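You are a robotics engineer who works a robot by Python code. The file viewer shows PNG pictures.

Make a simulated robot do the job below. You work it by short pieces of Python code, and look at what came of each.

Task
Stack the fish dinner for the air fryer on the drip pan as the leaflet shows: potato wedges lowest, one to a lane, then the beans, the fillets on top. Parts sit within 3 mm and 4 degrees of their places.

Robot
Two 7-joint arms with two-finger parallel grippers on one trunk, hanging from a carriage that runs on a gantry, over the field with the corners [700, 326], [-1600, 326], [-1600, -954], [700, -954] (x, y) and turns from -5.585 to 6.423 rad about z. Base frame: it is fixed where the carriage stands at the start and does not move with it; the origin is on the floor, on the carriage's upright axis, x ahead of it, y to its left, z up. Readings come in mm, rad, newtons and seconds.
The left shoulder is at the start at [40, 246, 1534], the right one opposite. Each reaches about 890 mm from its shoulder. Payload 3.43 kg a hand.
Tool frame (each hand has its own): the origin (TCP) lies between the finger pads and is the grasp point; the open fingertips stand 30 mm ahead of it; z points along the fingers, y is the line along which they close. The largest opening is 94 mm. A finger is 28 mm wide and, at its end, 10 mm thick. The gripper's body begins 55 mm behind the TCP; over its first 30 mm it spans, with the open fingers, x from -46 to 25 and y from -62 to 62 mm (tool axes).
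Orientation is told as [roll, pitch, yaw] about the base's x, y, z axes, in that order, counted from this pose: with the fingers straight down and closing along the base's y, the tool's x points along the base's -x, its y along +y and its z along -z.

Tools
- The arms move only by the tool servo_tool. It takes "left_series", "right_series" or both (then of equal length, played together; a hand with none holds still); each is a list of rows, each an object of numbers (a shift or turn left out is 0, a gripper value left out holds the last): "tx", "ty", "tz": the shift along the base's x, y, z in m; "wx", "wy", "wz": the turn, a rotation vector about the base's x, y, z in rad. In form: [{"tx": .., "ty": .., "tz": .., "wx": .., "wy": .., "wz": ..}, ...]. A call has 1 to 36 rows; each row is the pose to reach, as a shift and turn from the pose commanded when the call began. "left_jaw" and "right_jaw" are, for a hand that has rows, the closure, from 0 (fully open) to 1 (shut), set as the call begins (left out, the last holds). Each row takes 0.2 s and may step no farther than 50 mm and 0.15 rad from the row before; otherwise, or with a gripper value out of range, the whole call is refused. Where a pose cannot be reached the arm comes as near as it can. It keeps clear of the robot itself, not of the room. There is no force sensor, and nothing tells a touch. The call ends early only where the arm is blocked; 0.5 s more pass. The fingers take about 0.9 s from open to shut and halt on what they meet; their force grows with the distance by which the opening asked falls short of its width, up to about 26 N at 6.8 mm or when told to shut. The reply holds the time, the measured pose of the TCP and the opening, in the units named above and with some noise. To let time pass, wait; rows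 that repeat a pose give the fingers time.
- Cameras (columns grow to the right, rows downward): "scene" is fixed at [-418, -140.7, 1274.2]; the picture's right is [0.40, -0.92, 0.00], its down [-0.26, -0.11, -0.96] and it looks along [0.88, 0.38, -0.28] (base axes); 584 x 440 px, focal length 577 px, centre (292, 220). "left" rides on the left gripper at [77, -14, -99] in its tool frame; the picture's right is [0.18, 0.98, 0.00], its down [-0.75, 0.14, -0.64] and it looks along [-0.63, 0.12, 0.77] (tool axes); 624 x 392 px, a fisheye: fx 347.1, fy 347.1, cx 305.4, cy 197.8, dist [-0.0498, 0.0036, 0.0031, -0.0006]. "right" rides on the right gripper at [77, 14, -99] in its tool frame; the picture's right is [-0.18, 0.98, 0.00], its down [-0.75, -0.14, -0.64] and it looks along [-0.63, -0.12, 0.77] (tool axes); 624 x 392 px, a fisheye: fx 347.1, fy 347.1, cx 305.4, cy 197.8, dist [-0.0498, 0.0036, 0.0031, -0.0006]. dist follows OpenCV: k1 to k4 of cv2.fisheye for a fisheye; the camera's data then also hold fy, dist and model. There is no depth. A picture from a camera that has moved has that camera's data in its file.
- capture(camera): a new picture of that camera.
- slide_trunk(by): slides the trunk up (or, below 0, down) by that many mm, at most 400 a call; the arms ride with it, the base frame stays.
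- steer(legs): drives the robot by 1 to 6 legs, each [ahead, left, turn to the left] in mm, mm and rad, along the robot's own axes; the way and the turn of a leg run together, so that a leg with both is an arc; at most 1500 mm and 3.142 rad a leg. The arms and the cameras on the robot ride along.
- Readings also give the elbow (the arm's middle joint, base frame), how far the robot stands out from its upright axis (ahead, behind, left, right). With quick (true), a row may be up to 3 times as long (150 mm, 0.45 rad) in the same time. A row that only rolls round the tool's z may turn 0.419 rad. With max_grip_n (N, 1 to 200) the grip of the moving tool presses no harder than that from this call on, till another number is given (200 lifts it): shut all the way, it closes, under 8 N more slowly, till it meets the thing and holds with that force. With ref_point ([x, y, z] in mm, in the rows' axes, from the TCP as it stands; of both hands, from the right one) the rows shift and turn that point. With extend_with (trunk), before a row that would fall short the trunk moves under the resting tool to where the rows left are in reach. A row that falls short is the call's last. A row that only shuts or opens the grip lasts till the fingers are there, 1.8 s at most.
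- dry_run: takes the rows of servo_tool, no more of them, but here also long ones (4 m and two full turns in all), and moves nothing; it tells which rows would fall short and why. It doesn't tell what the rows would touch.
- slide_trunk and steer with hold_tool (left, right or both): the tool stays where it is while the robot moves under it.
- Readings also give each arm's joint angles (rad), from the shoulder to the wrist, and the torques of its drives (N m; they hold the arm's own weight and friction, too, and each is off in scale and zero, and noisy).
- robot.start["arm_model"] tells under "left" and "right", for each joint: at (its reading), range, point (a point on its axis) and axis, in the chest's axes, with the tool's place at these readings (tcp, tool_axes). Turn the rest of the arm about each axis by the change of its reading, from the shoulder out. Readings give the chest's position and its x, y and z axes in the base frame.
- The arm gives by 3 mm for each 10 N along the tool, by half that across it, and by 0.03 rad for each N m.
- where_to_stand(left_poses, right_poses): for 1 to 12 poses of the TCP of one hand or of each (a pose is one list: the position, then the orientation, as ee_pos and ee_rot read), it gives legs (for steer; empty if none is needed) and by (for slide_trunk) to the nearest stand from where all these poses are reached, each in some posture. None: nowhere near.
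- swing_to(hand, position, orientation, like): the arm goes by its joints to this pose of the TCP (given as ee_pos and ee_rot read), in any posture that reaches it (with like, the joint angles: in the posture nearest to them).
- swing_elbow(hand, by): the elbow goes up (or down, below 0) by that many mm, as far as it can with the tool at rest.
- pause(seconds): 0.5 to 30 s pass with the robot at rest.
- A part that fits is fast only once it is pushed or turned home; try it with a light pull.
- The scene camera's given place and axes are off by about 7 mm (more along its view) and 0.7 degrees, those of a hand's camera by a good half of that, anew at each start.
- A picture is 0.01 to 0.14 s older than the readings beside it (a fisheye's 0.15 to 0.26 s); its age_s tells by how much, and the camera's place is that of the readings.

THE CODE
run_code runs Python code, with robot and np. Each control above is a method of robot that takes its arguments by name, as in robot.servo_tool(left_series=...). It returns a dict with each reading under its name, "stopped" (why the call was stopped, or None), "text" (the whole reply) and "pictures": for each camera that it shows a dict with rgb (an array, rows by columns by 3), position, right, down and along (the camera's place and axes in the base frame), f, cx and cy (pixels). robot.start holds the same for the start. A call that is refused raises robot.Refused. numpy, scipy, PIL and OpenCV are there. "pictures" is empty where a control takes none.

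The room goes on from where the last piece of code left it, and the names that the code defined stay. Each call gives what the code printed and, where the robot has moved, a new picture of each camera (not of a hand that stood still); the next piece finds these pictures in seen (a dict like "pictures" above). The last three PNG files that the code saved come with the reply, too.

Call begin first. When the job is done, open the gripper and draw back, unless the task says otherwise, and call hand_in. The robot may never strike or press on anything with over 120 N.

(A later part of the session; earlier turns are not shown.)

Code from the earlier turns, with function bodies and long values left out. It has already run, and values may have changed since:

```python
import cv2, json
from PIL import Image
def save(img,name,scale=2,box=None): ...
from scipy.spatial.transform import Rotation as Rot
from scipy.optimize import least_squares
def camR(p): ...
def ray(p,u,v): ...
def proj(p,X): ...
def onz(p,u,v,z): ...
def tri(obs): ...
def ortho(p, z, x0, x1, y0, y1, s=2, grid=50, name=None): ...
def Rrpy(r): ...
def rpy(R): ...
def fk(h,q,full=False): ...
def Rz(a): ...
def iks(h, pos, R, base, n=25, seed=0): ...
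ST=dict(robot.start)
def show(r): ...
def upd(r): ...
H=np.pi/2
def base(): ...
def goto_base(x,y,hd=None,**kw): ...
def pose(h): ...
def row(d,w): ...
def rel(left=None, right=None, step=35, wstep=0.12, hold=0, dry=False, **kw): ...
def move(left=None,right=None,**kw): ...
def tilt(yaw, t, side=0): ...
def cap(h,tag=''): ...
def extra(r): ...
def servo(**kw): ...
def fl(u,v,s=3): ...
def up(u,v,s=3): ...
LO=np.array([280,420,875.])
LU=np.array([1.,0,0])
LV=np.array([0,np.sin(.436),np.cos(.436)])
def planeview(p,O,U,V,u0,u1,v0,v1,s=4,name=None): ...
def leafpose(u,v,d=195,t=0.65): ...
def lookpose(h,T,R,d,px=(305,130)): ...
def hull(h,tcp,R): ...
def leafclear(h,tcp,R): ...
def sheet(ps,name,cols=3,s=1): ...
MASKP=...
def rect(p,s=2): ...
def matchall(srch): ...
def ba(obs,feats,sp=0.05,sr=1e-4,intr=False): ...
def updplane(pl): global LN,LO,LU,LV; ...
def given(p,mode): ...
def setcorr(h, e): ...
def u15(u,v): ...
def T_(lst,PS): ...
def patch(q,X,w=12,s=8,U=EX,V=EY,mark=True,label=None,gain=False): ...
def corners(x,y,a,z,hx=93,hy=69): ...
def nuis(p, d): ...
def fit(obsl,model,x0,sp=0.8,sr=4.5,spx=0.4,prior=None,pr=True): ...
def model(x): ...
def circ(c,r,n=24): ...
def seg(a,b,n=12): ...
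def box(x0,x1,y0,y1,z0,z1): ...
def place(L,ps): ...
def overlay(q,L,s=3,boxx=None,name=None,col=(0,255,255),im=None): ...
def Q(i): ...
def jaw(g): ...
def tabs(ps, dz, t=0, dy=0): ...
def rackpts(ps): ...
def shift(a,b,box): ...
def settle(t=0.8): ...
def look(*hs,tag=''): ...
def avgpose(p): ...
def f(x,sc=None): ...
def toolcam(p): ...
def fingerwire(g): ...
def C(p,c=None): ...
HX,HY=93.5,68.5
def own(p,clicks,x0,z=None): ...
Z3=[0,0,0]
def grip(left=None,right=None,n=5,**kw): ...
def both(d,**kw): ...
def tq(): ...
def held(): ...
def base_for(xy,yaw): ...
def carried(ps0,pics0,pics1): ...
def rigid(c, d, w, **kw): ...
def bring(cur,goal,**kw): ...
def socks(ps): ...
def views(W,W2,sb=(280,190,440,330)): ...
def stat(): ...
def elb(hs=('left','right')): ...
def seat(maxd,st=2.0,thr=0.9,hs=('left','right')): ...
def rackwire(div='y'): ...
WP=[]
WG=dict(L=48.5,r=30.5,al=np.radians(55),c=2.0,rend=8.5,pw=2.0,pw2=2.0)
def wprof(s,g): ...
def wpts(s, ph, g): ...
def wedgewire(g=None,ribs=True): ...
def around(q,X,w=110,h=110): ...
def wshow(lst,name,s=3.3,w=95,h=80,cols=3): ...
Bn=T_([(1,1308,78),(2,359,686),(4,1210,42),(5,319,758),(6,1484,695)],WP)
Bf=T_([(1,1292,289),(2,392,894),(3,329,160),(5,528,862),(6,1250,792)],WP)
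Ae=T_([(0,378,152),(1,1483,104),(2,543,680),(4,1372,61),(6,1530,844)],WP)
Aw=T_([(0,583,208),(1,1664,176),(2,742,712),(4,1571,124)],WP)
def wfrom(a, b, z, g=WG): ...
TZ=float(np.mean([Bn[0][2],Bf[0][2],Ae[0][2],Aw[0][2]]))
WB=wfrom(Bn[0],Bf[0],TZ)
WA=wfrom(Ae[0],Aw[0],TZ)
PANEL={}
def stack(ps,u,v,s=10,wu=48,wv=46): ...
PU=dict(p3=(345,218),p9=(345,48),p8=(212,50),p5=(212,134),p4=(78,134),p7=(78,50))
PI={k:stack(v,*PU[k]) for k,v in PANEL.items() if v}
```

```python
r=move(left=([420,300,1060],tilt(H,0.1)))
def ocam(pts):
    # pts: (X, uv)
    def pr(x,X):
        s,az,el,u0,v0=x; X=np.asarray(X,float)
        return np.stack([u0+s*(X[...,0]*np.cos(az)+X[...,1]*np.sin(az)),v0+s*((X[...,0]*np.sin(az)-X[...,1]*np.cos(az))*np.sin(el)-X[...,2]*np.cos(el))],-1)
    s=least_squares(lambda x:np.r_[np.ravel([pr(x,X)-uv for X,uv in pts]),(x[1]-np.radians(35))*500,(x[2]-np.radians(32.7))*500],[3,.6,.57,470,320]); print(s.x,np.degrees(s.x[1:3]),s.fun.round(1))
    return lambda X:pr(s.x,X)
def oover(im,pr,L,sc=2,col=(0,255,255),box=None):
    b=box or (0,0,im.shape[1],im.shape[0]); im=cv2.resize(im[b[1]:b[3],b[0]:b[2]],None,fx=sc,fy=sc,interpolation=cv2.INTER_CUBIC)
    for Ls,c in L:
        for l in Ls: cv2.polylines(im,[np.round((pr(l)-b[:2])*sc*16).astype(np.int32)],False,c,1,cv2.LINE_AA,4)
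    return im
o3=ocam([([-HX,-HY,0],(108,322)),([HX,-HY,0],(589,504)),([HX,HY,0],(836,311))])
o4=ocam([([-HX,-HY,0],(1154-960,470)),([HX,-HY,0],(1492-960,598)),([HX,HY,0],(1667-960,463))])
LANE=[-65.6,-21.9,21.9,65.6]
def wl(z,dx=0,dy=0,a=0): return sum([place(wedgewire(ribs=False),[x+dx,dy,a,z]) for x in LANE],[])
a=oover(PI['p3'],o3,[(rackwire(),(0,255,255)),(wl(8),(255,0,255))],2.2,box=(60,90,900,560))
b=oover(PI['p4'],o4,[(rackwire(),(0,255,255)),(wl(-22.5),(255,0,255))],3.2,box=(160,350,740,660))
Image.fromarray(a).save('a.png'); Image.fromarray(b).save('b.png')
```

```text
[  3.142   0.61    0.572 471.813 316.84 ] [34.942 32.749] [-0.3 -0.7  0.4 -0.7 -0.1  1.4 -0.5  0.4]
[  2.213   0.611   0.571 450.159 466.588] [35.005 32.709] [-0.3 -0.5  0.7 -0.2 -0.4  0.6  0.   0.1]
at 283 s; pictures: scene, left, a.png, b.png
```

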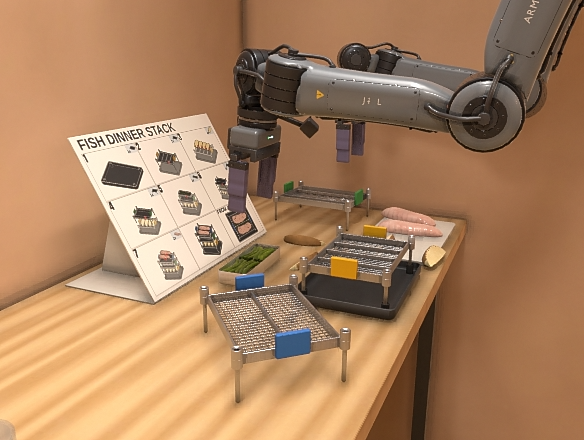

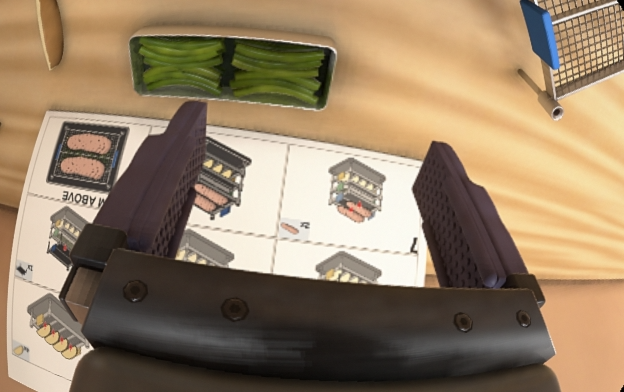

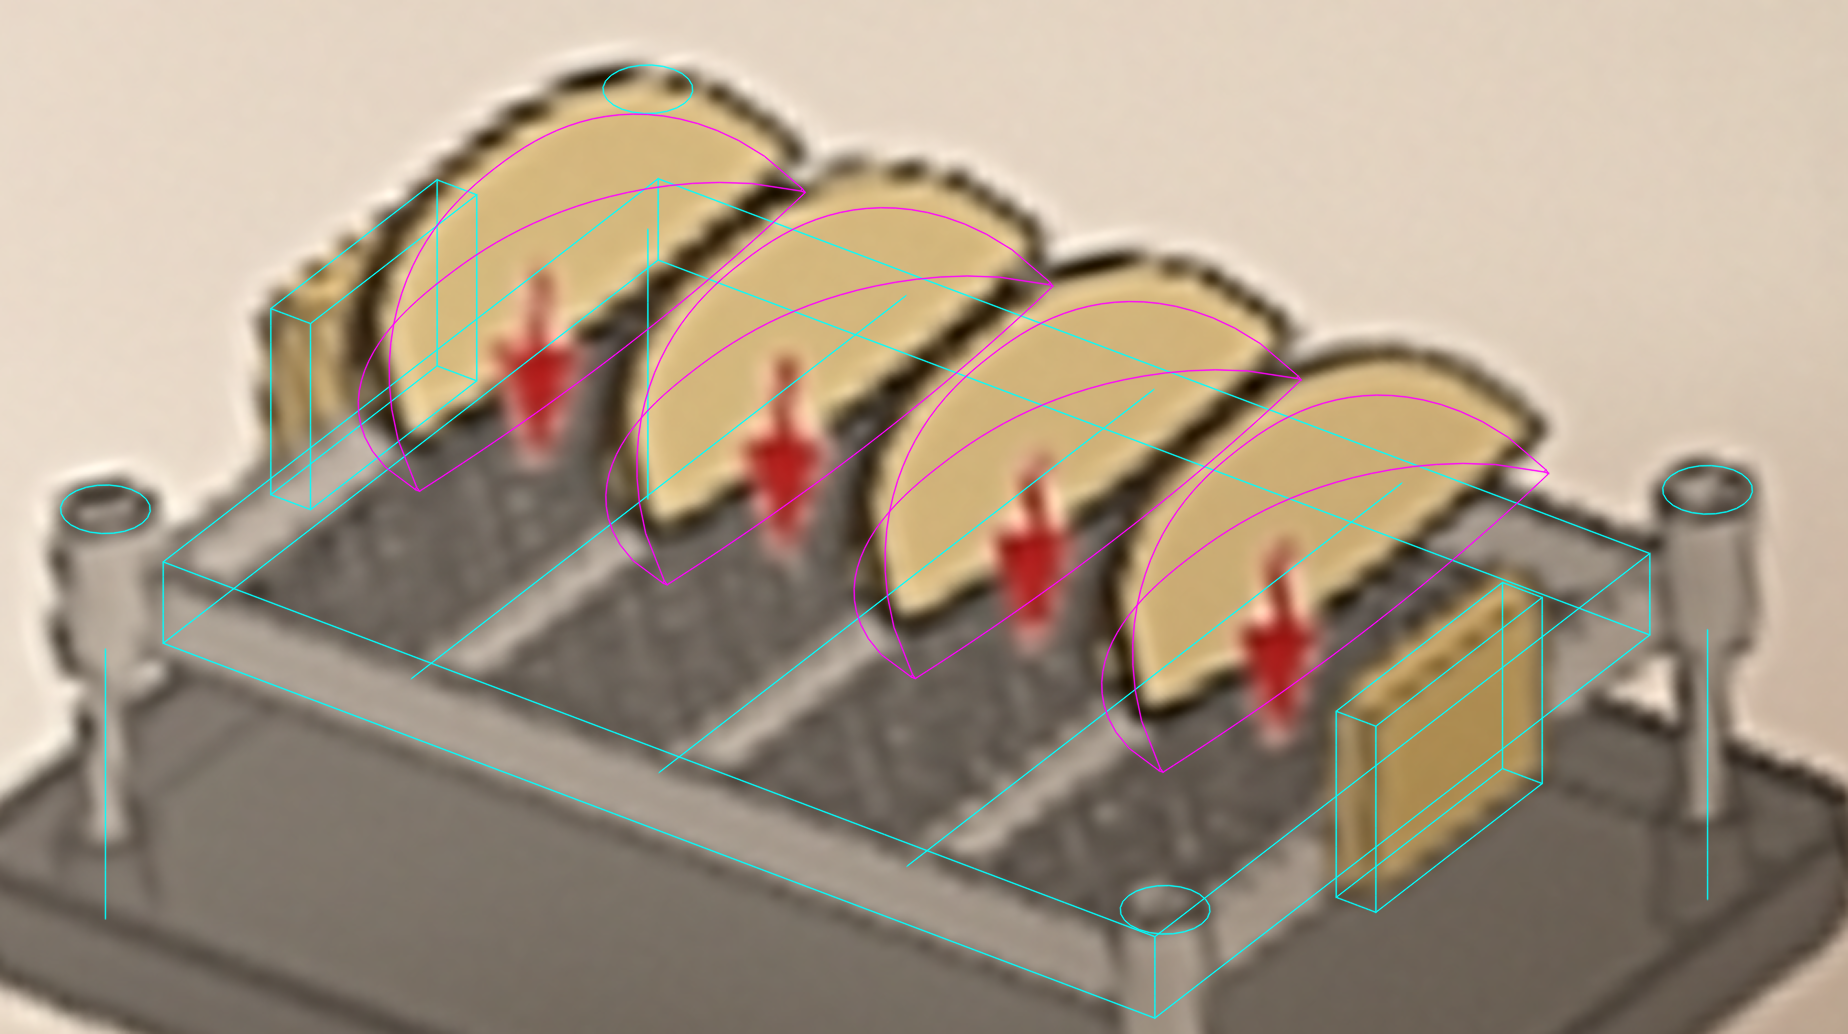

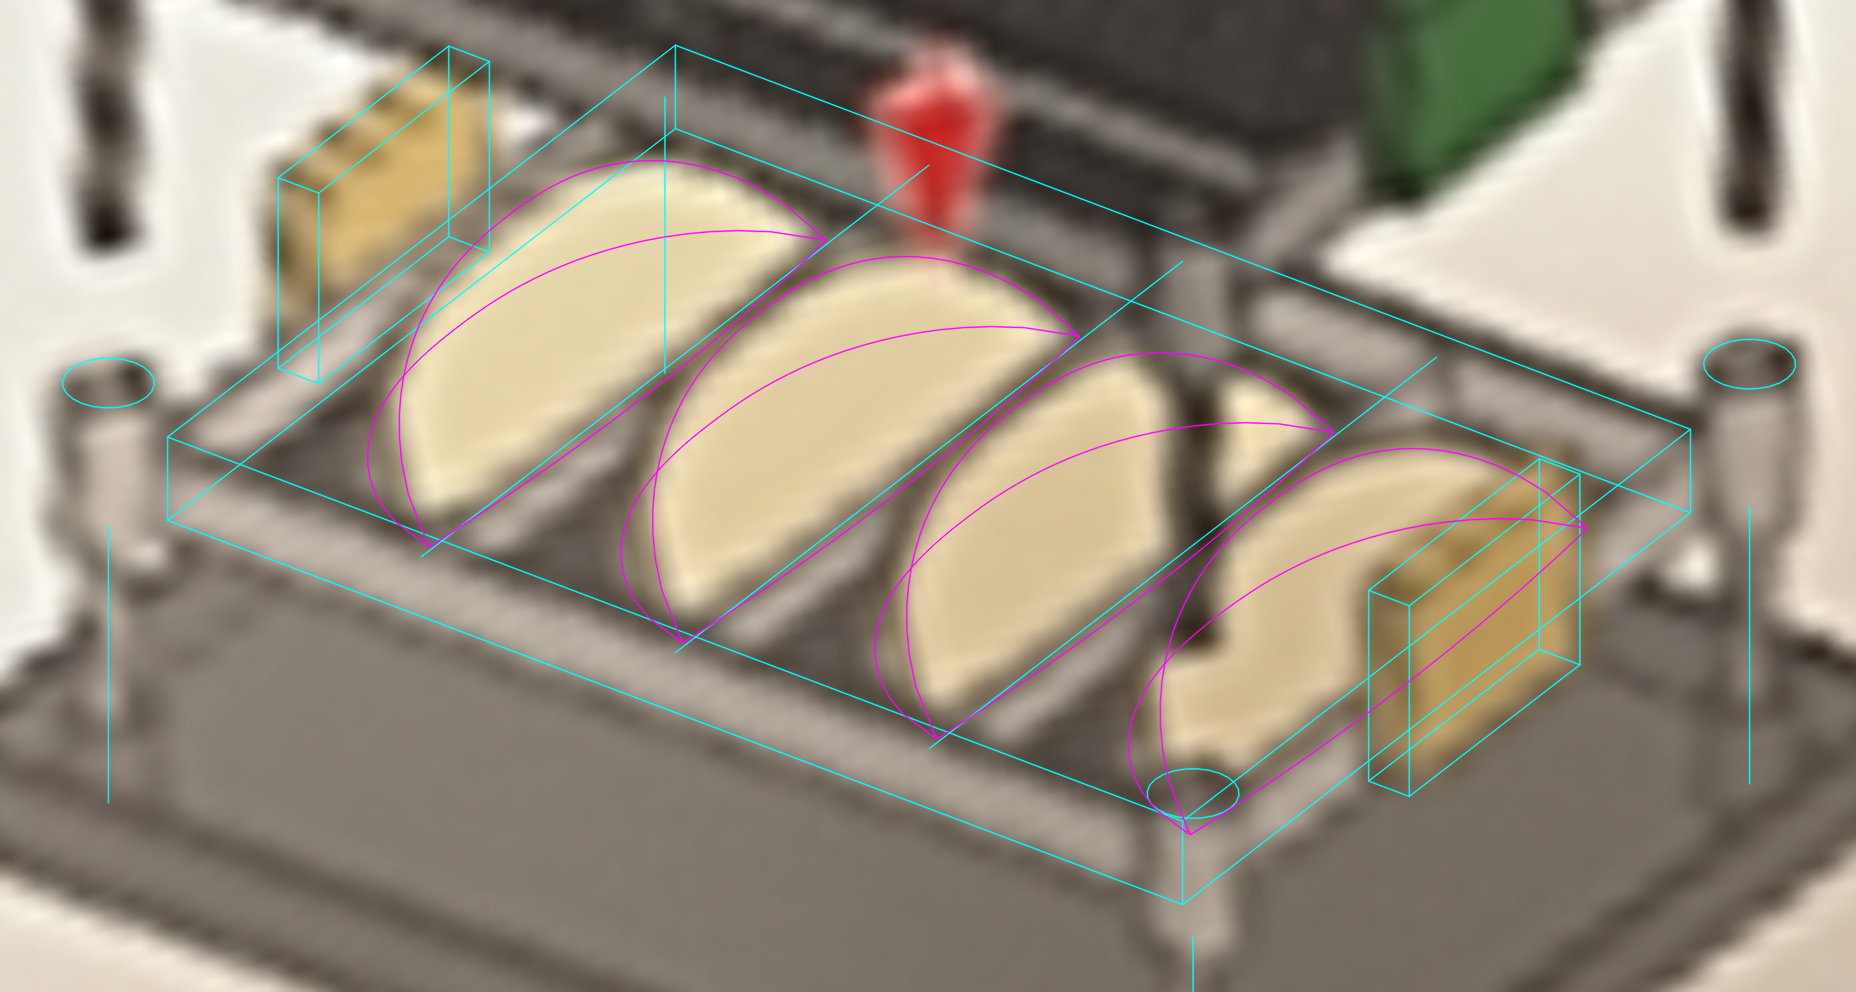

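```python
from scipy.ndimage import map_coordinates
def score(p,kind):
    a=cv2.GaussianBlur(p['rgb'].astype(np.float32),(0,0),0.7); R,G_,B=a[...,0],a[...,1],a[...,2]
    if kind=='wedge': return np.clip((2*G_-R-B)/(R+25),-0.02,0.2)/0.15
    if kind=='fish': return np.clip((R-2*G_+B)/(R+25),0.0,0.15)/0.12
def fmask(p):
    g=p.get('gap',94); q=toolcam(p); m=np.full((392,624),255,np.uint8)
    for s in(1,-1):
        for (z0,z1,th,w) in((0,30,11,14.5),(-55,0,17.5,16)):
            P_=np.array([[a,s*(g/2+b)+.7,c] for a in(-w,w) for b in(-.5 if z0>=0 else -1.5,th+.5) for c in(z0,z1)])
            cv2.fillConvexPoly(m,cv2.convexHull(np.round(proj(q,P_)).astype(np.int32)),0)
    cv2.fillPoly(m,[np.array(MASKP[p['cam']][2],np.int32)],0)
    return cv2.erode(m,np.ones((3,3),np.uint8),borderValue=0)
cap0=cap
def cap(h,tag=''):
    p=cap0(h,tag)
    if h!='scene': p['gap']=ST[h+'_finger_gap']
    return p
def edges(q,S,m,X,w,thr=0.08):
    # X closed outline (N,3); returns idx, image points, normals of the inside->outside steps
    uv=proj(q,X); t=np.roll(uv,-1,0)-np.roll(uv,1,0); t/=np.linalg.norm(t,axis=1)[:,None]+1e-9
    n=np.stack([t[:,1],-t[:,0]],1); A=np.sum(uv[:,0]*np.roll(uv[:,1],-1)-uv[:,1]*np.roll(uv[:,0],-1)); n*=np.sign(A)
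    k=np.arange(-w,w+.01,.25); Pn=uv[:,None]+k[None,:,None]*n[:,None]
    v=map_coordinates(S,[Pn[...,1],Pn[...,0]],order=1,mode='nearest'); mm=map_coordinates(m,[Pn[...,1],Pn[...,0]],order=0,cval=0)>0
    g=-np.gradient(v,axis=1)*4*mm; out=[]
    for i in range(len(X)):
        j=np.argmax(g[i]*np.exp(-.5*(k/(w*1.2))**2))
        if g[i,j]<thr or j<2 or j>len(k)-3 or not mm[i,max(j-6,0):j+7].all(): continue
        lo,hi=max(j-6,0),j+7; ww=np.clip(g[i,lo:hi]-.4*g[i,j],0,None); out.append((i,np.sum(ww*k[lo:hi])/ww.sum()))
    if not out: return np.zeros(0,int),np.zeros((0,2)),np.zeros((0,2))
    idx=np.array([o[0] for o in out]); off=np.array([o[1] for o in out])
    return idx,uv[idx]+off[:,None]*n[idx],n[idx]
def efit(items,x0,kind,prior=None,ws=(10,6,4,3),free_cam=False,pr=True,sig=0.8):
    # items: (picture, function x -> closed outline)
    x=np.array(x0,float); n=len(x); data=[(p,fn,score(p,kind),fmask(p)) for p,fn in items]; ids=sorted({p['id'] for p,_ in items})
    if free_cam: x=np.r_[x,np.zeros(6*len(ids))]
    def cam(p,x): return nuis(p,x[n+6*ids.index(p['id']):n+6*ids.index(p['id'])+6]) if free_cam else CC[p['id']]
    CC={p['id']:C(p) for p,_ in items}
    for w in ws:
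        E=[edges(cam(p,x),S,m,fn(x[:n]),w) for p,fn,S,m in data]
        def f(x):
            r=[np.sum((proj(cam(p,x),fn(x[:n])[e[0]])-e[1])*e[2],1)/sig for (p,fn,_,_),e in zip(data,E)]
            r=np.concatenate(r); r=np.sign(r)*np.sqrt(np.log1p(r**2))
            return np.r_[r*.5,prior(x[:n]) if prior else [],(x[n:].reshape(-1,6)/[.5,.5,.5,1.2,1.2,1.2]).ravel()]
        s=least_squares(f,x,x_scale='jac',max_nfev=25); x=s.x
    N=sum(len(e[0]) for e in E)
    if pr: print('fit',x[:n].round(3).tolist(),'n',[len(e[0]) for e in E],'rms',round(float(np.sqrt(np.mean(s.fun[:N]**2))*2*sig),2))
    return x[:n]
def wface(sh):
    # outline of the pale face in the wedge frame
    L,c,c3,ze,al,rf,pw,pw2,sk=sh; t=np.sin(np.linspace(-H,H,41)); te=np.linspace(1,-1,31)[1:-1]
    ex=lambda t:16-c*t**2+c3*t*(1-t**2)
    r=rf*np.clip(1-np.abs(t)**pw,0,1)**(1/pw2)*(1+sk*t)
    ridge=np.stack([ex(t)-r*np.cos(al),L*t,ze+r*np.sin(al)],1); edge=np.stack([ex(te),L*te,ze+0*te],1)
    return np.vstack([ridge,edge])
def T4(X,ps): return X@Rz(ps[2]).T+[ps[0],ps[1],ps[3]]
sh0=[48.7,2.3,0,0.5,np.radians(45),33,2.3,1.8,0]
it=[(p,lambda x:T4(wface(x[6:]),[*x[0:3],TZ])) for p in(WP[0],WP[1],WP[2],WP[4],WP[6])]+[(p,lambda x:T4(wface(x[6:]),[*x[3:6],TZ])) for p in(WP[1],WP[2],WP[3],WP[4],WP[5],WP[6])]
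x=efit(it,np.r_[WA[:3],WB[:3],sh0],'wedge',free_cam=True,ws=(8,5,3))
WA=np.r_[x[:3],TZ]; WB=np.r_[x[3:6],TZ]; WSH=x[6:]; WF=wface(WSH); print(np.degrees(WSH[4]),WF.max(0),WF.min(0))
def wedgewire(g=None,ribs=False):
    s=np.linspace(-48.7,48.7,41); return [np.vstack([WF,WF[:1]]),wpts(s,0,WG)]
wshow([(WP[1],WB),(WP[2],WB),(WP[5],WB),(WP[6],WB),(WP[0],WA),(WP[4],WA),(WP[6],WA),(WP[2],WA),(WP[4],WB)],'a.png')
a=oover(PI['p3'],o3,[(wl(16),(255,0,255))],2.2,box=(160,90,800,450)); b=oover(PI['p4'],o4,[(wl(-22.5),(255,0,255))],3.2,box=(240,370,680,620)); sheet([a,b],'b.png',1)
```

```text
fit [563.589, 257.491, 1.461, 673.112, 311.67, 0.038, 48.177, 3.014, -0.312, -0.551, 0.681, 29.904, 2.538, 2.158, 0.003] n [69, 69, 69, 70, 42, 59, 61, 53, 34, 49, 58] rms 0.45
39.03119645090053 [16.007 48.177 18.281] [ -7.264 -48.177  -0.551]
at 283 s; pictures: a.png, b.png
```

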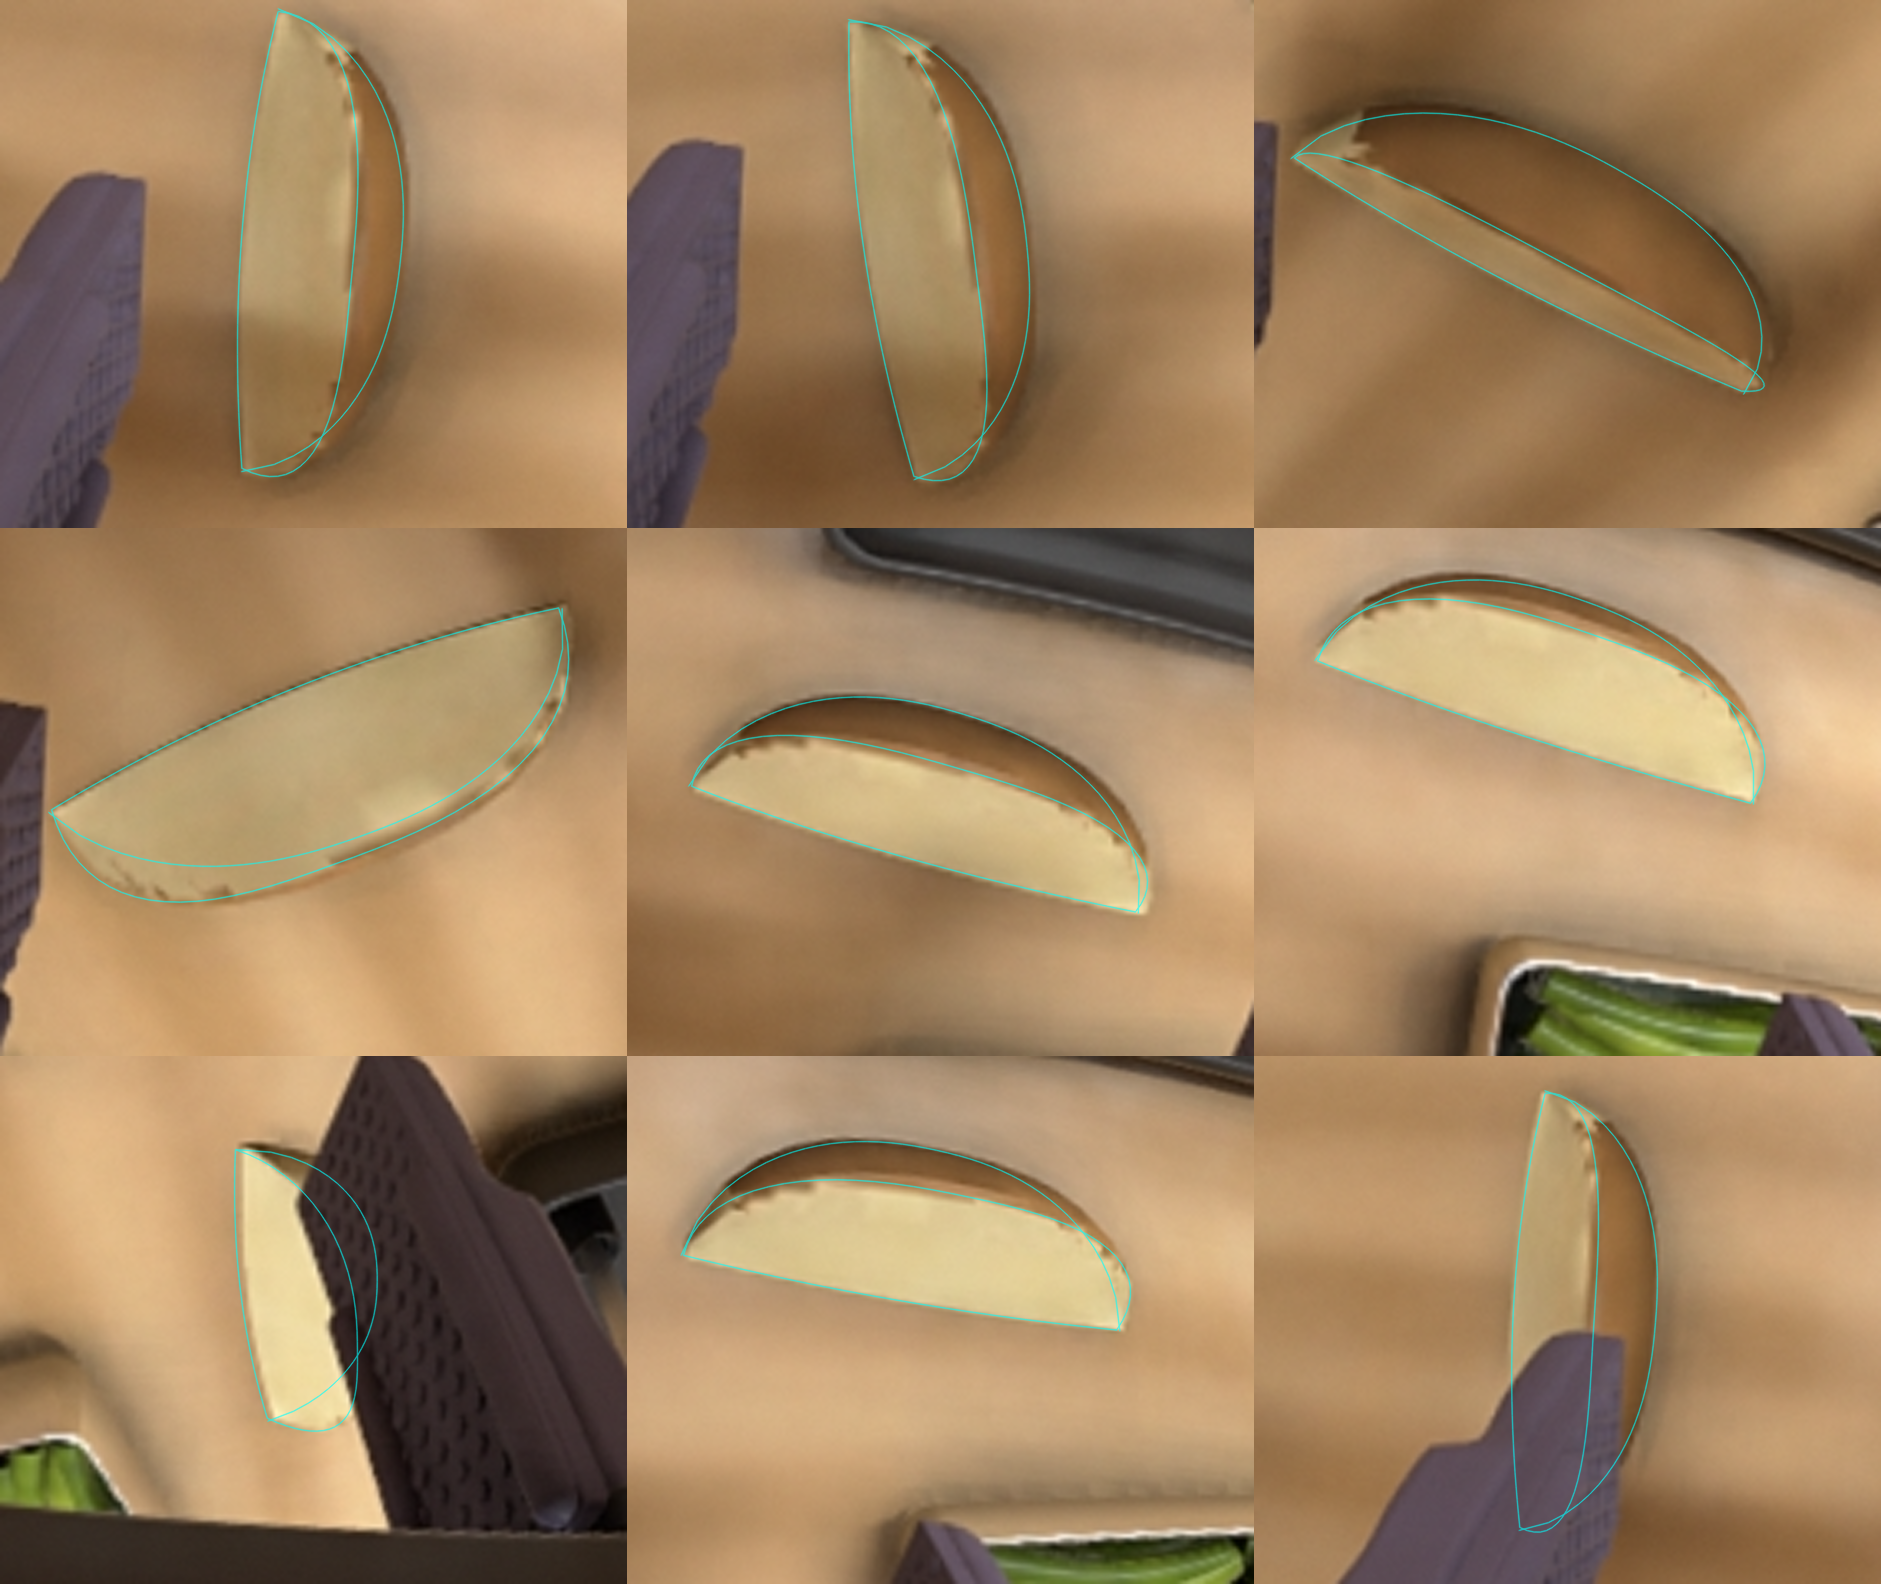

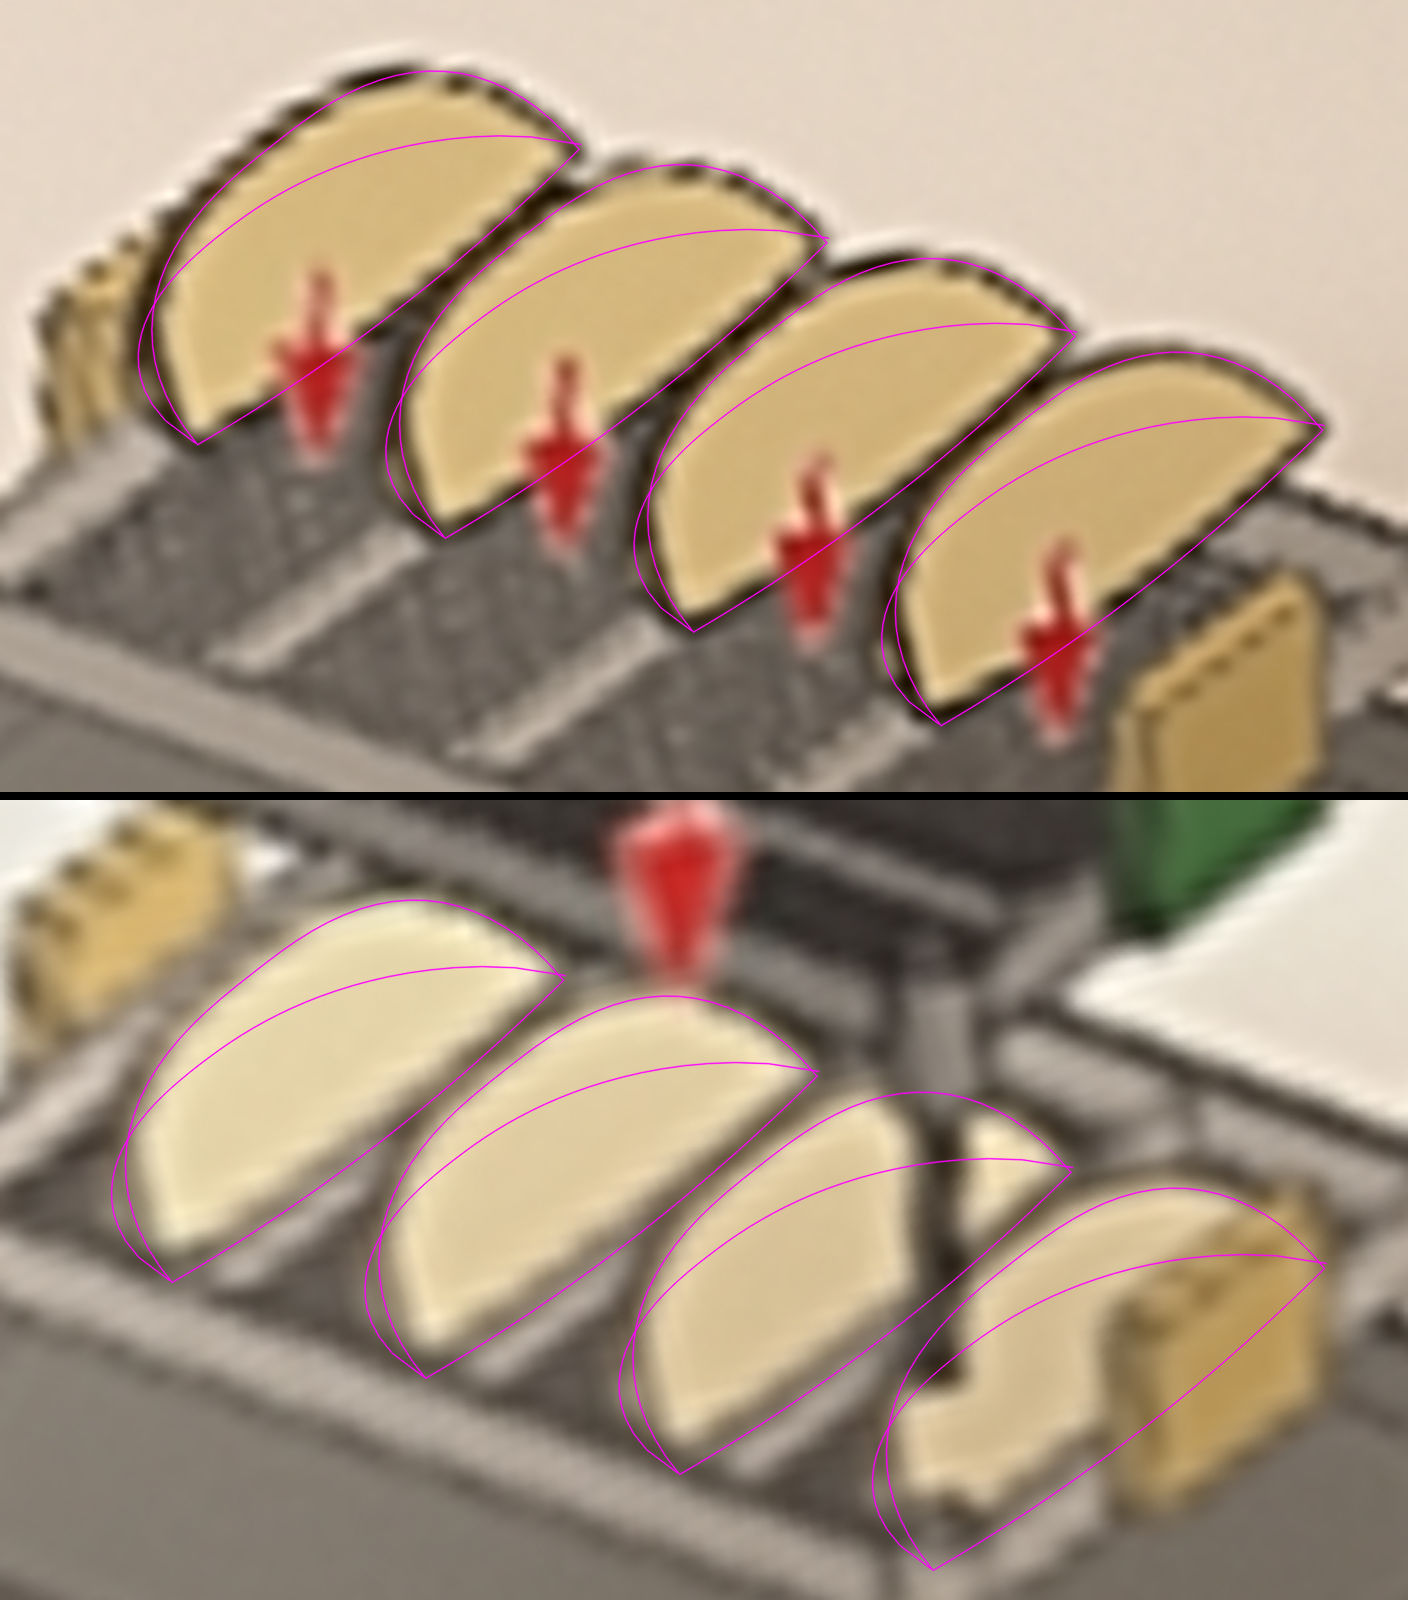

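```python
def relpose(lat,ahead,z):
    bx,by,bh,_=base(); v=Rz(bh)@[ahead,lat,0]; return [bx+v[0],by+v[1],z]
def park(h,z=1085):
    return (relpose(215 if h=='left' else -215,490,z),[0,0,base()[2]])
r=move(left=park('left'),right=park('right')); 
r=goto_base(545,-150,H)
def wgrasp(ps,h,gx,yaw_off=0,t=0,side=0):
    # TCP pose with the fingertips h above the base, centred at wedge x = gx
    R=tilt(H+ps[2]+yaw_off,t,side); tip=T4(np.array([gx,0,h]),ps); return tip-30*R[:,2],R
r=move(right=wgrasp(WB,45,-4),right_jaw=jaw(48)); show(r)
p=look('right',tag='w')
def wfit(ps,x0,z=None,**kw):
    z=x0[3] if z is None else z
    return np.r_[efit([(p,lambda x:T4(WF,[*x,z])) for p in ps],x0[:3],'wedge',**kw),z]
w=wfit([p],WB); print(w-WB)
overlay(C(p),place(wedgewire(),w),4,(150,0,470,280),'a.png');
```

```text
t 287.2 stop None
left [333.9, 338.4, 1085.1] [0.001, 0.002, 1.568] gap 93.8 elb [342.2, -5.2, 1210.6] q [0.229, -0.15, 0.173, 1.62, -0.642, -1.883, 0.482]
right [669.2, 312.5, 957.5] [-0.004, 0.0, 1.607] gap 54.0 elb [779.9, -19.9, 1203.7] q [0.18, -0.005, -0.239, 1.326, -0.461, -1.494, 0.66]
[541.9, -149.6, 1.575] [543.7, -151.3, 1532.5] [542.0, 94.0, 311.0, 304.0]
fit [672.995, 311.762, 0.033] n [64] rms 0.55
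[-0.117  0.093 -0.005  0.   ]
at 288 s; pictures: scene, right, left, a.png
```

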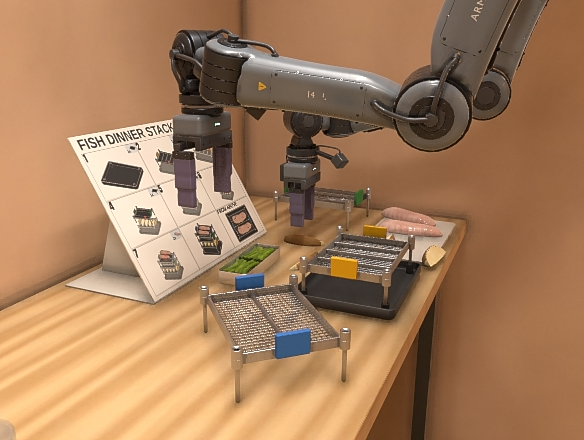

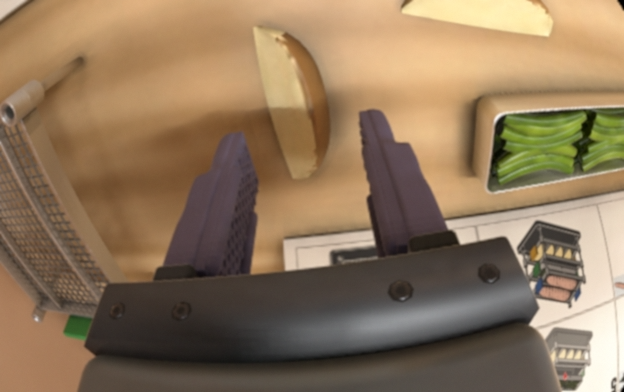

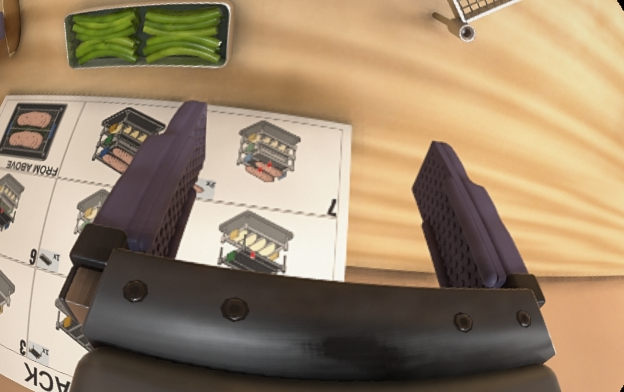

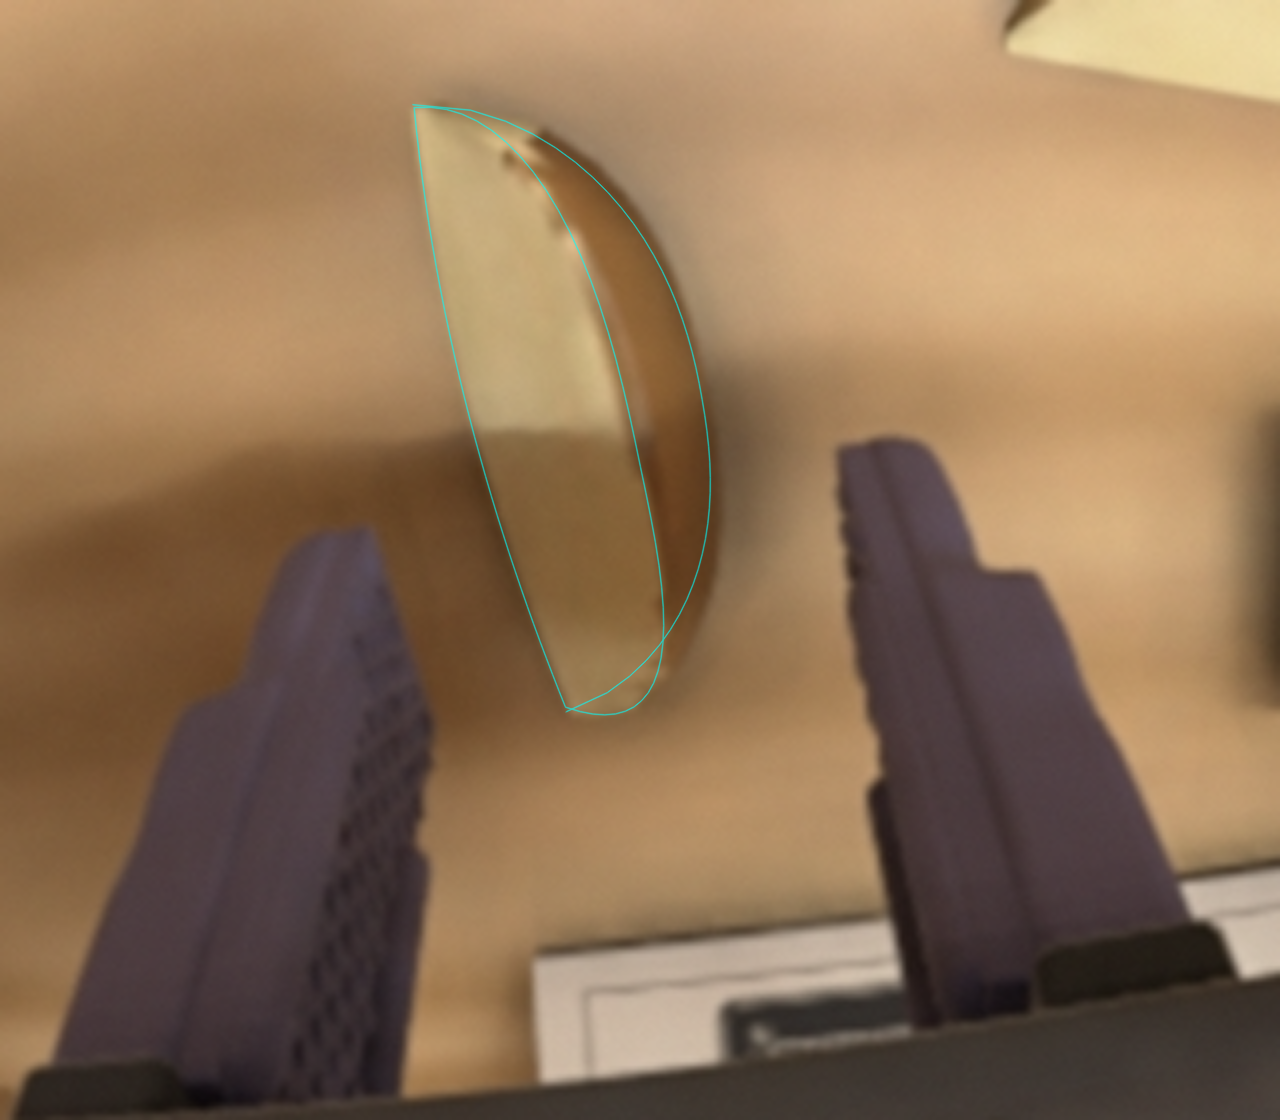

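```python
r=move(right=wgrasp(WB,5,-4),step=12); settle()
print(ST['right_ee_pos'],ST['right_finger_gap'],ST['right_joint torques'])
zc=ST['right_ee_pos'][2]; e0=elb(['right'])[0]
for i in range(7):
    rel(right=([0,0,-1.3],Z3)); zc-=1.3; p=look('right'); e=elb(['right'])[0]
    w=wfit([p],WB,pr=False)
    print(round(zc,1),ST['right_ee_pos'][2],avgpose(p)[0][2].round(1),round(e-e0,2),ST['right_joint torques'][0],(w-WB).round(2))
    if e0-e>1.3: break
rel(right=([0,0,12],Z3));
```

```text
[670.1, 311.8, 918.6] 47.8 [10.13, -2.35, 0.76, 9.64, 0.09, -0.18, 0.03]
917.3 917.9 916.9 -0.11 10.14 [ 0.44 -0.87 -0.    0.  ]
916.0 915.3 914.7 -0.31 10.77 [ 0.12  0.19 -0.01  0.  ]
914.7 914.5 914.1 -0.49 10.01 [ 0.48  0.52 -0.    0.  ]
913.4 913.0 913.4 -0.12 10.36 [ 0.82  0.32 -0.01  0.  ]
912.1 911.0 911.7 -0.36 9.72 [ 0.58 -0.52 -0.    0.  ]
910.8 910.7 910.6 -0.47 10.0 [ 0.74 -0.65 -0.    0.  ]
909.5 910.5 910.6 -1.03 9.85 [ 0.69 -0.18 -0.    0.  ]
at 300 s; pictures: scene, right
```

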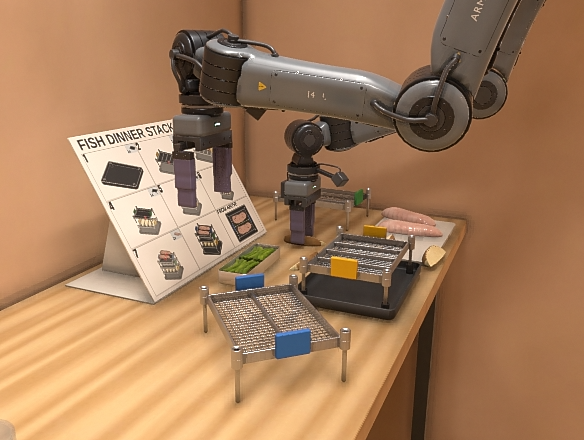

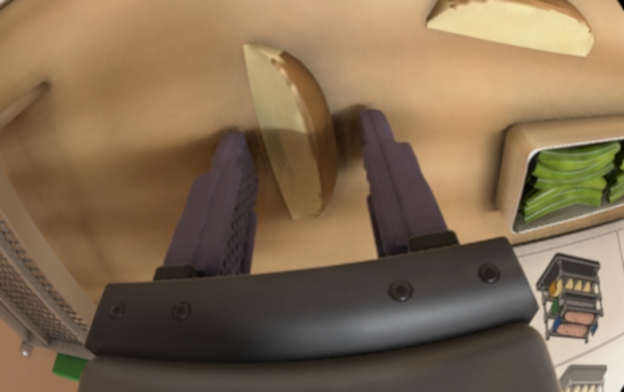

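```python
TIP=28.2
def wgrasp(ps,h,gx,yaw_off=0,t=0,side=0,gy=0):
    R=tilt(H+ps[2]+yaw_off,t,side); tip=T4(np.array([gx,gy,h]),ps); return tip-TIP*R[:,2],R
rel(right=([-0.8,0,-2.9],Z3)); p0=look('right',tag='w'); print(avgpose(p0)[0],wgrasp(WB,8,-4.5)[0])
r=grip(right=1,max_grip_n=6,n=10); print(r['right_ee_pos'],r['right_finger_gap'])
p,ps=look('right','scene',tag='w'); print(ST['right_ee_pos'],ST['right_finger_gap'],elb(['right']))
def P6(x): return np.array(x[:3]),Rz(x[3])@Rot.from_rotvec([x[4],0,0]).as_matrix()@Rot.from_rotvec([0,x[5],0]).as_matrix()
def wfit6(ps,x0,sd=(5,5,3,.1,.05,.4),**kw):
    x0=np.array(x0,float)
    return efit([(p,lambda x:WF@P6(x)[1].T+P6(x)[0]) for p in ps],x0,'wedge',prior=lambda x:(x-x0)/np.array(sd),**kw)
w6=wfit6([p],[WB[0],WB[1],TZ,WB[2],0,0],ws=(14,10,6,4,3))
sheet([overlay(C(p),place(wedgewire(),P6(w6)),4,(190,0,420,260)),cv2.resize(ps['rgb'][200:270,270:340],None,fx=12,fy=12,interpolation=cv2.INTER_CUBIC)],'a.png',2)
```

```text
[670.057 311.849 918.267] [668.615 311.497 918.769]
[669.6, 312.6, 917.7] 21.0
[669.6, 312.6, 917.7] 21.0 [8.78]
fit [673.227, 310.767, 882.607, 0.04, 0.025, 0.027] n [38] rms 0.55
at 306 s; pictures: scene, right, a.png
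```

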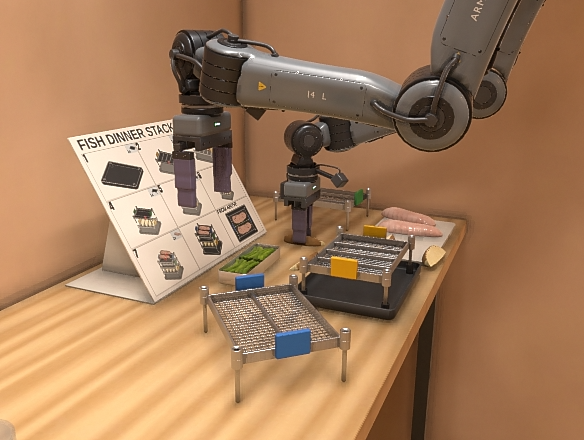

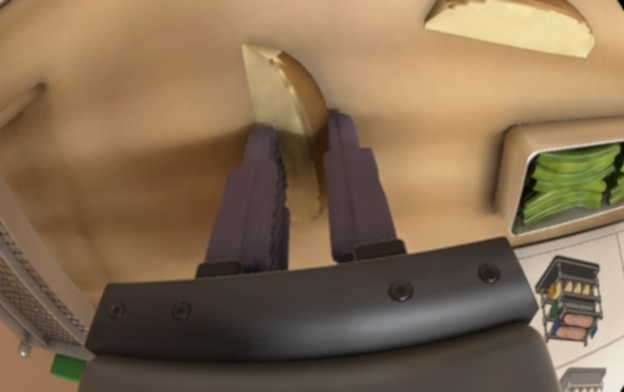

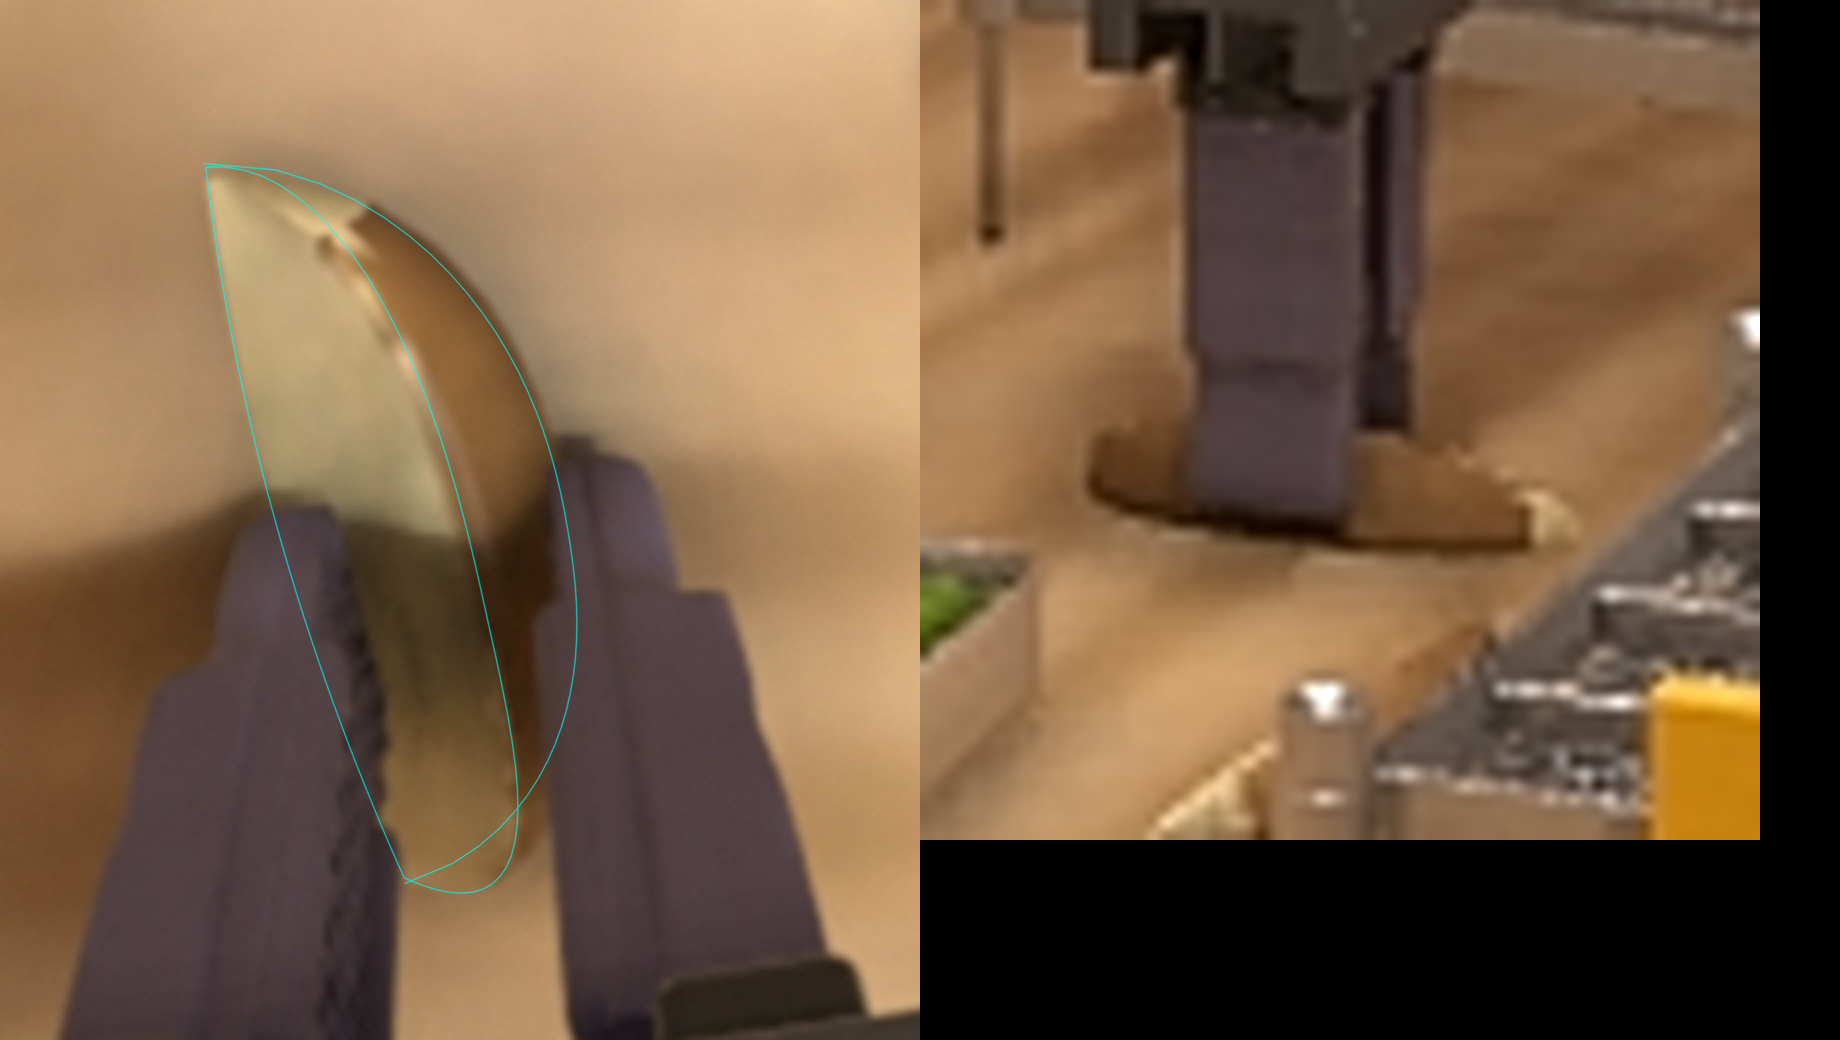

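```python
def to6(t,R):
    # inverse of P6
    a=Rot.from_matrix(R).as_euler('ZXY'); return np.r_[t,a]
def follow(x6,p0,p1):
    t,R=P6(x6); ta,Ra=avgpose(p0); tb,Rb=avgpose(p1); M=Rb@Ra.T
    return to6(tb+M@(t-ta),M@R)
pg_=p
rel(right=([0,0,7],Z3),step=1.5)
p,ps=look('right','scene',tag='w'); print(ST['right_ee_pos'],ST['right_finger_gap'])
pred=follow(w6,pg_,p); print(pred)
w7=wfit6([p],pred,ws=(16,10,6,4,3))
sheet([overlay(C(p),place(wedgewire(),P6(w7)),4,(190,0,420,260)),cv2.resize(ps['rgb'][200:270,270:340],None,fx=12,fy=12,interpolation=cv2.INTER_CUBIC)],'a.png',2)
```

```text
[669.9, 313.6, 928.4] 2.0
[673.173 311.818 892.155   0.04    0.024   0.024]
fit [674.4, 308.822, 891.884, 0.056, 0.033, 0.052] n [27] rms 0.53
at 308 s; pictures: scene, right, a.png
```

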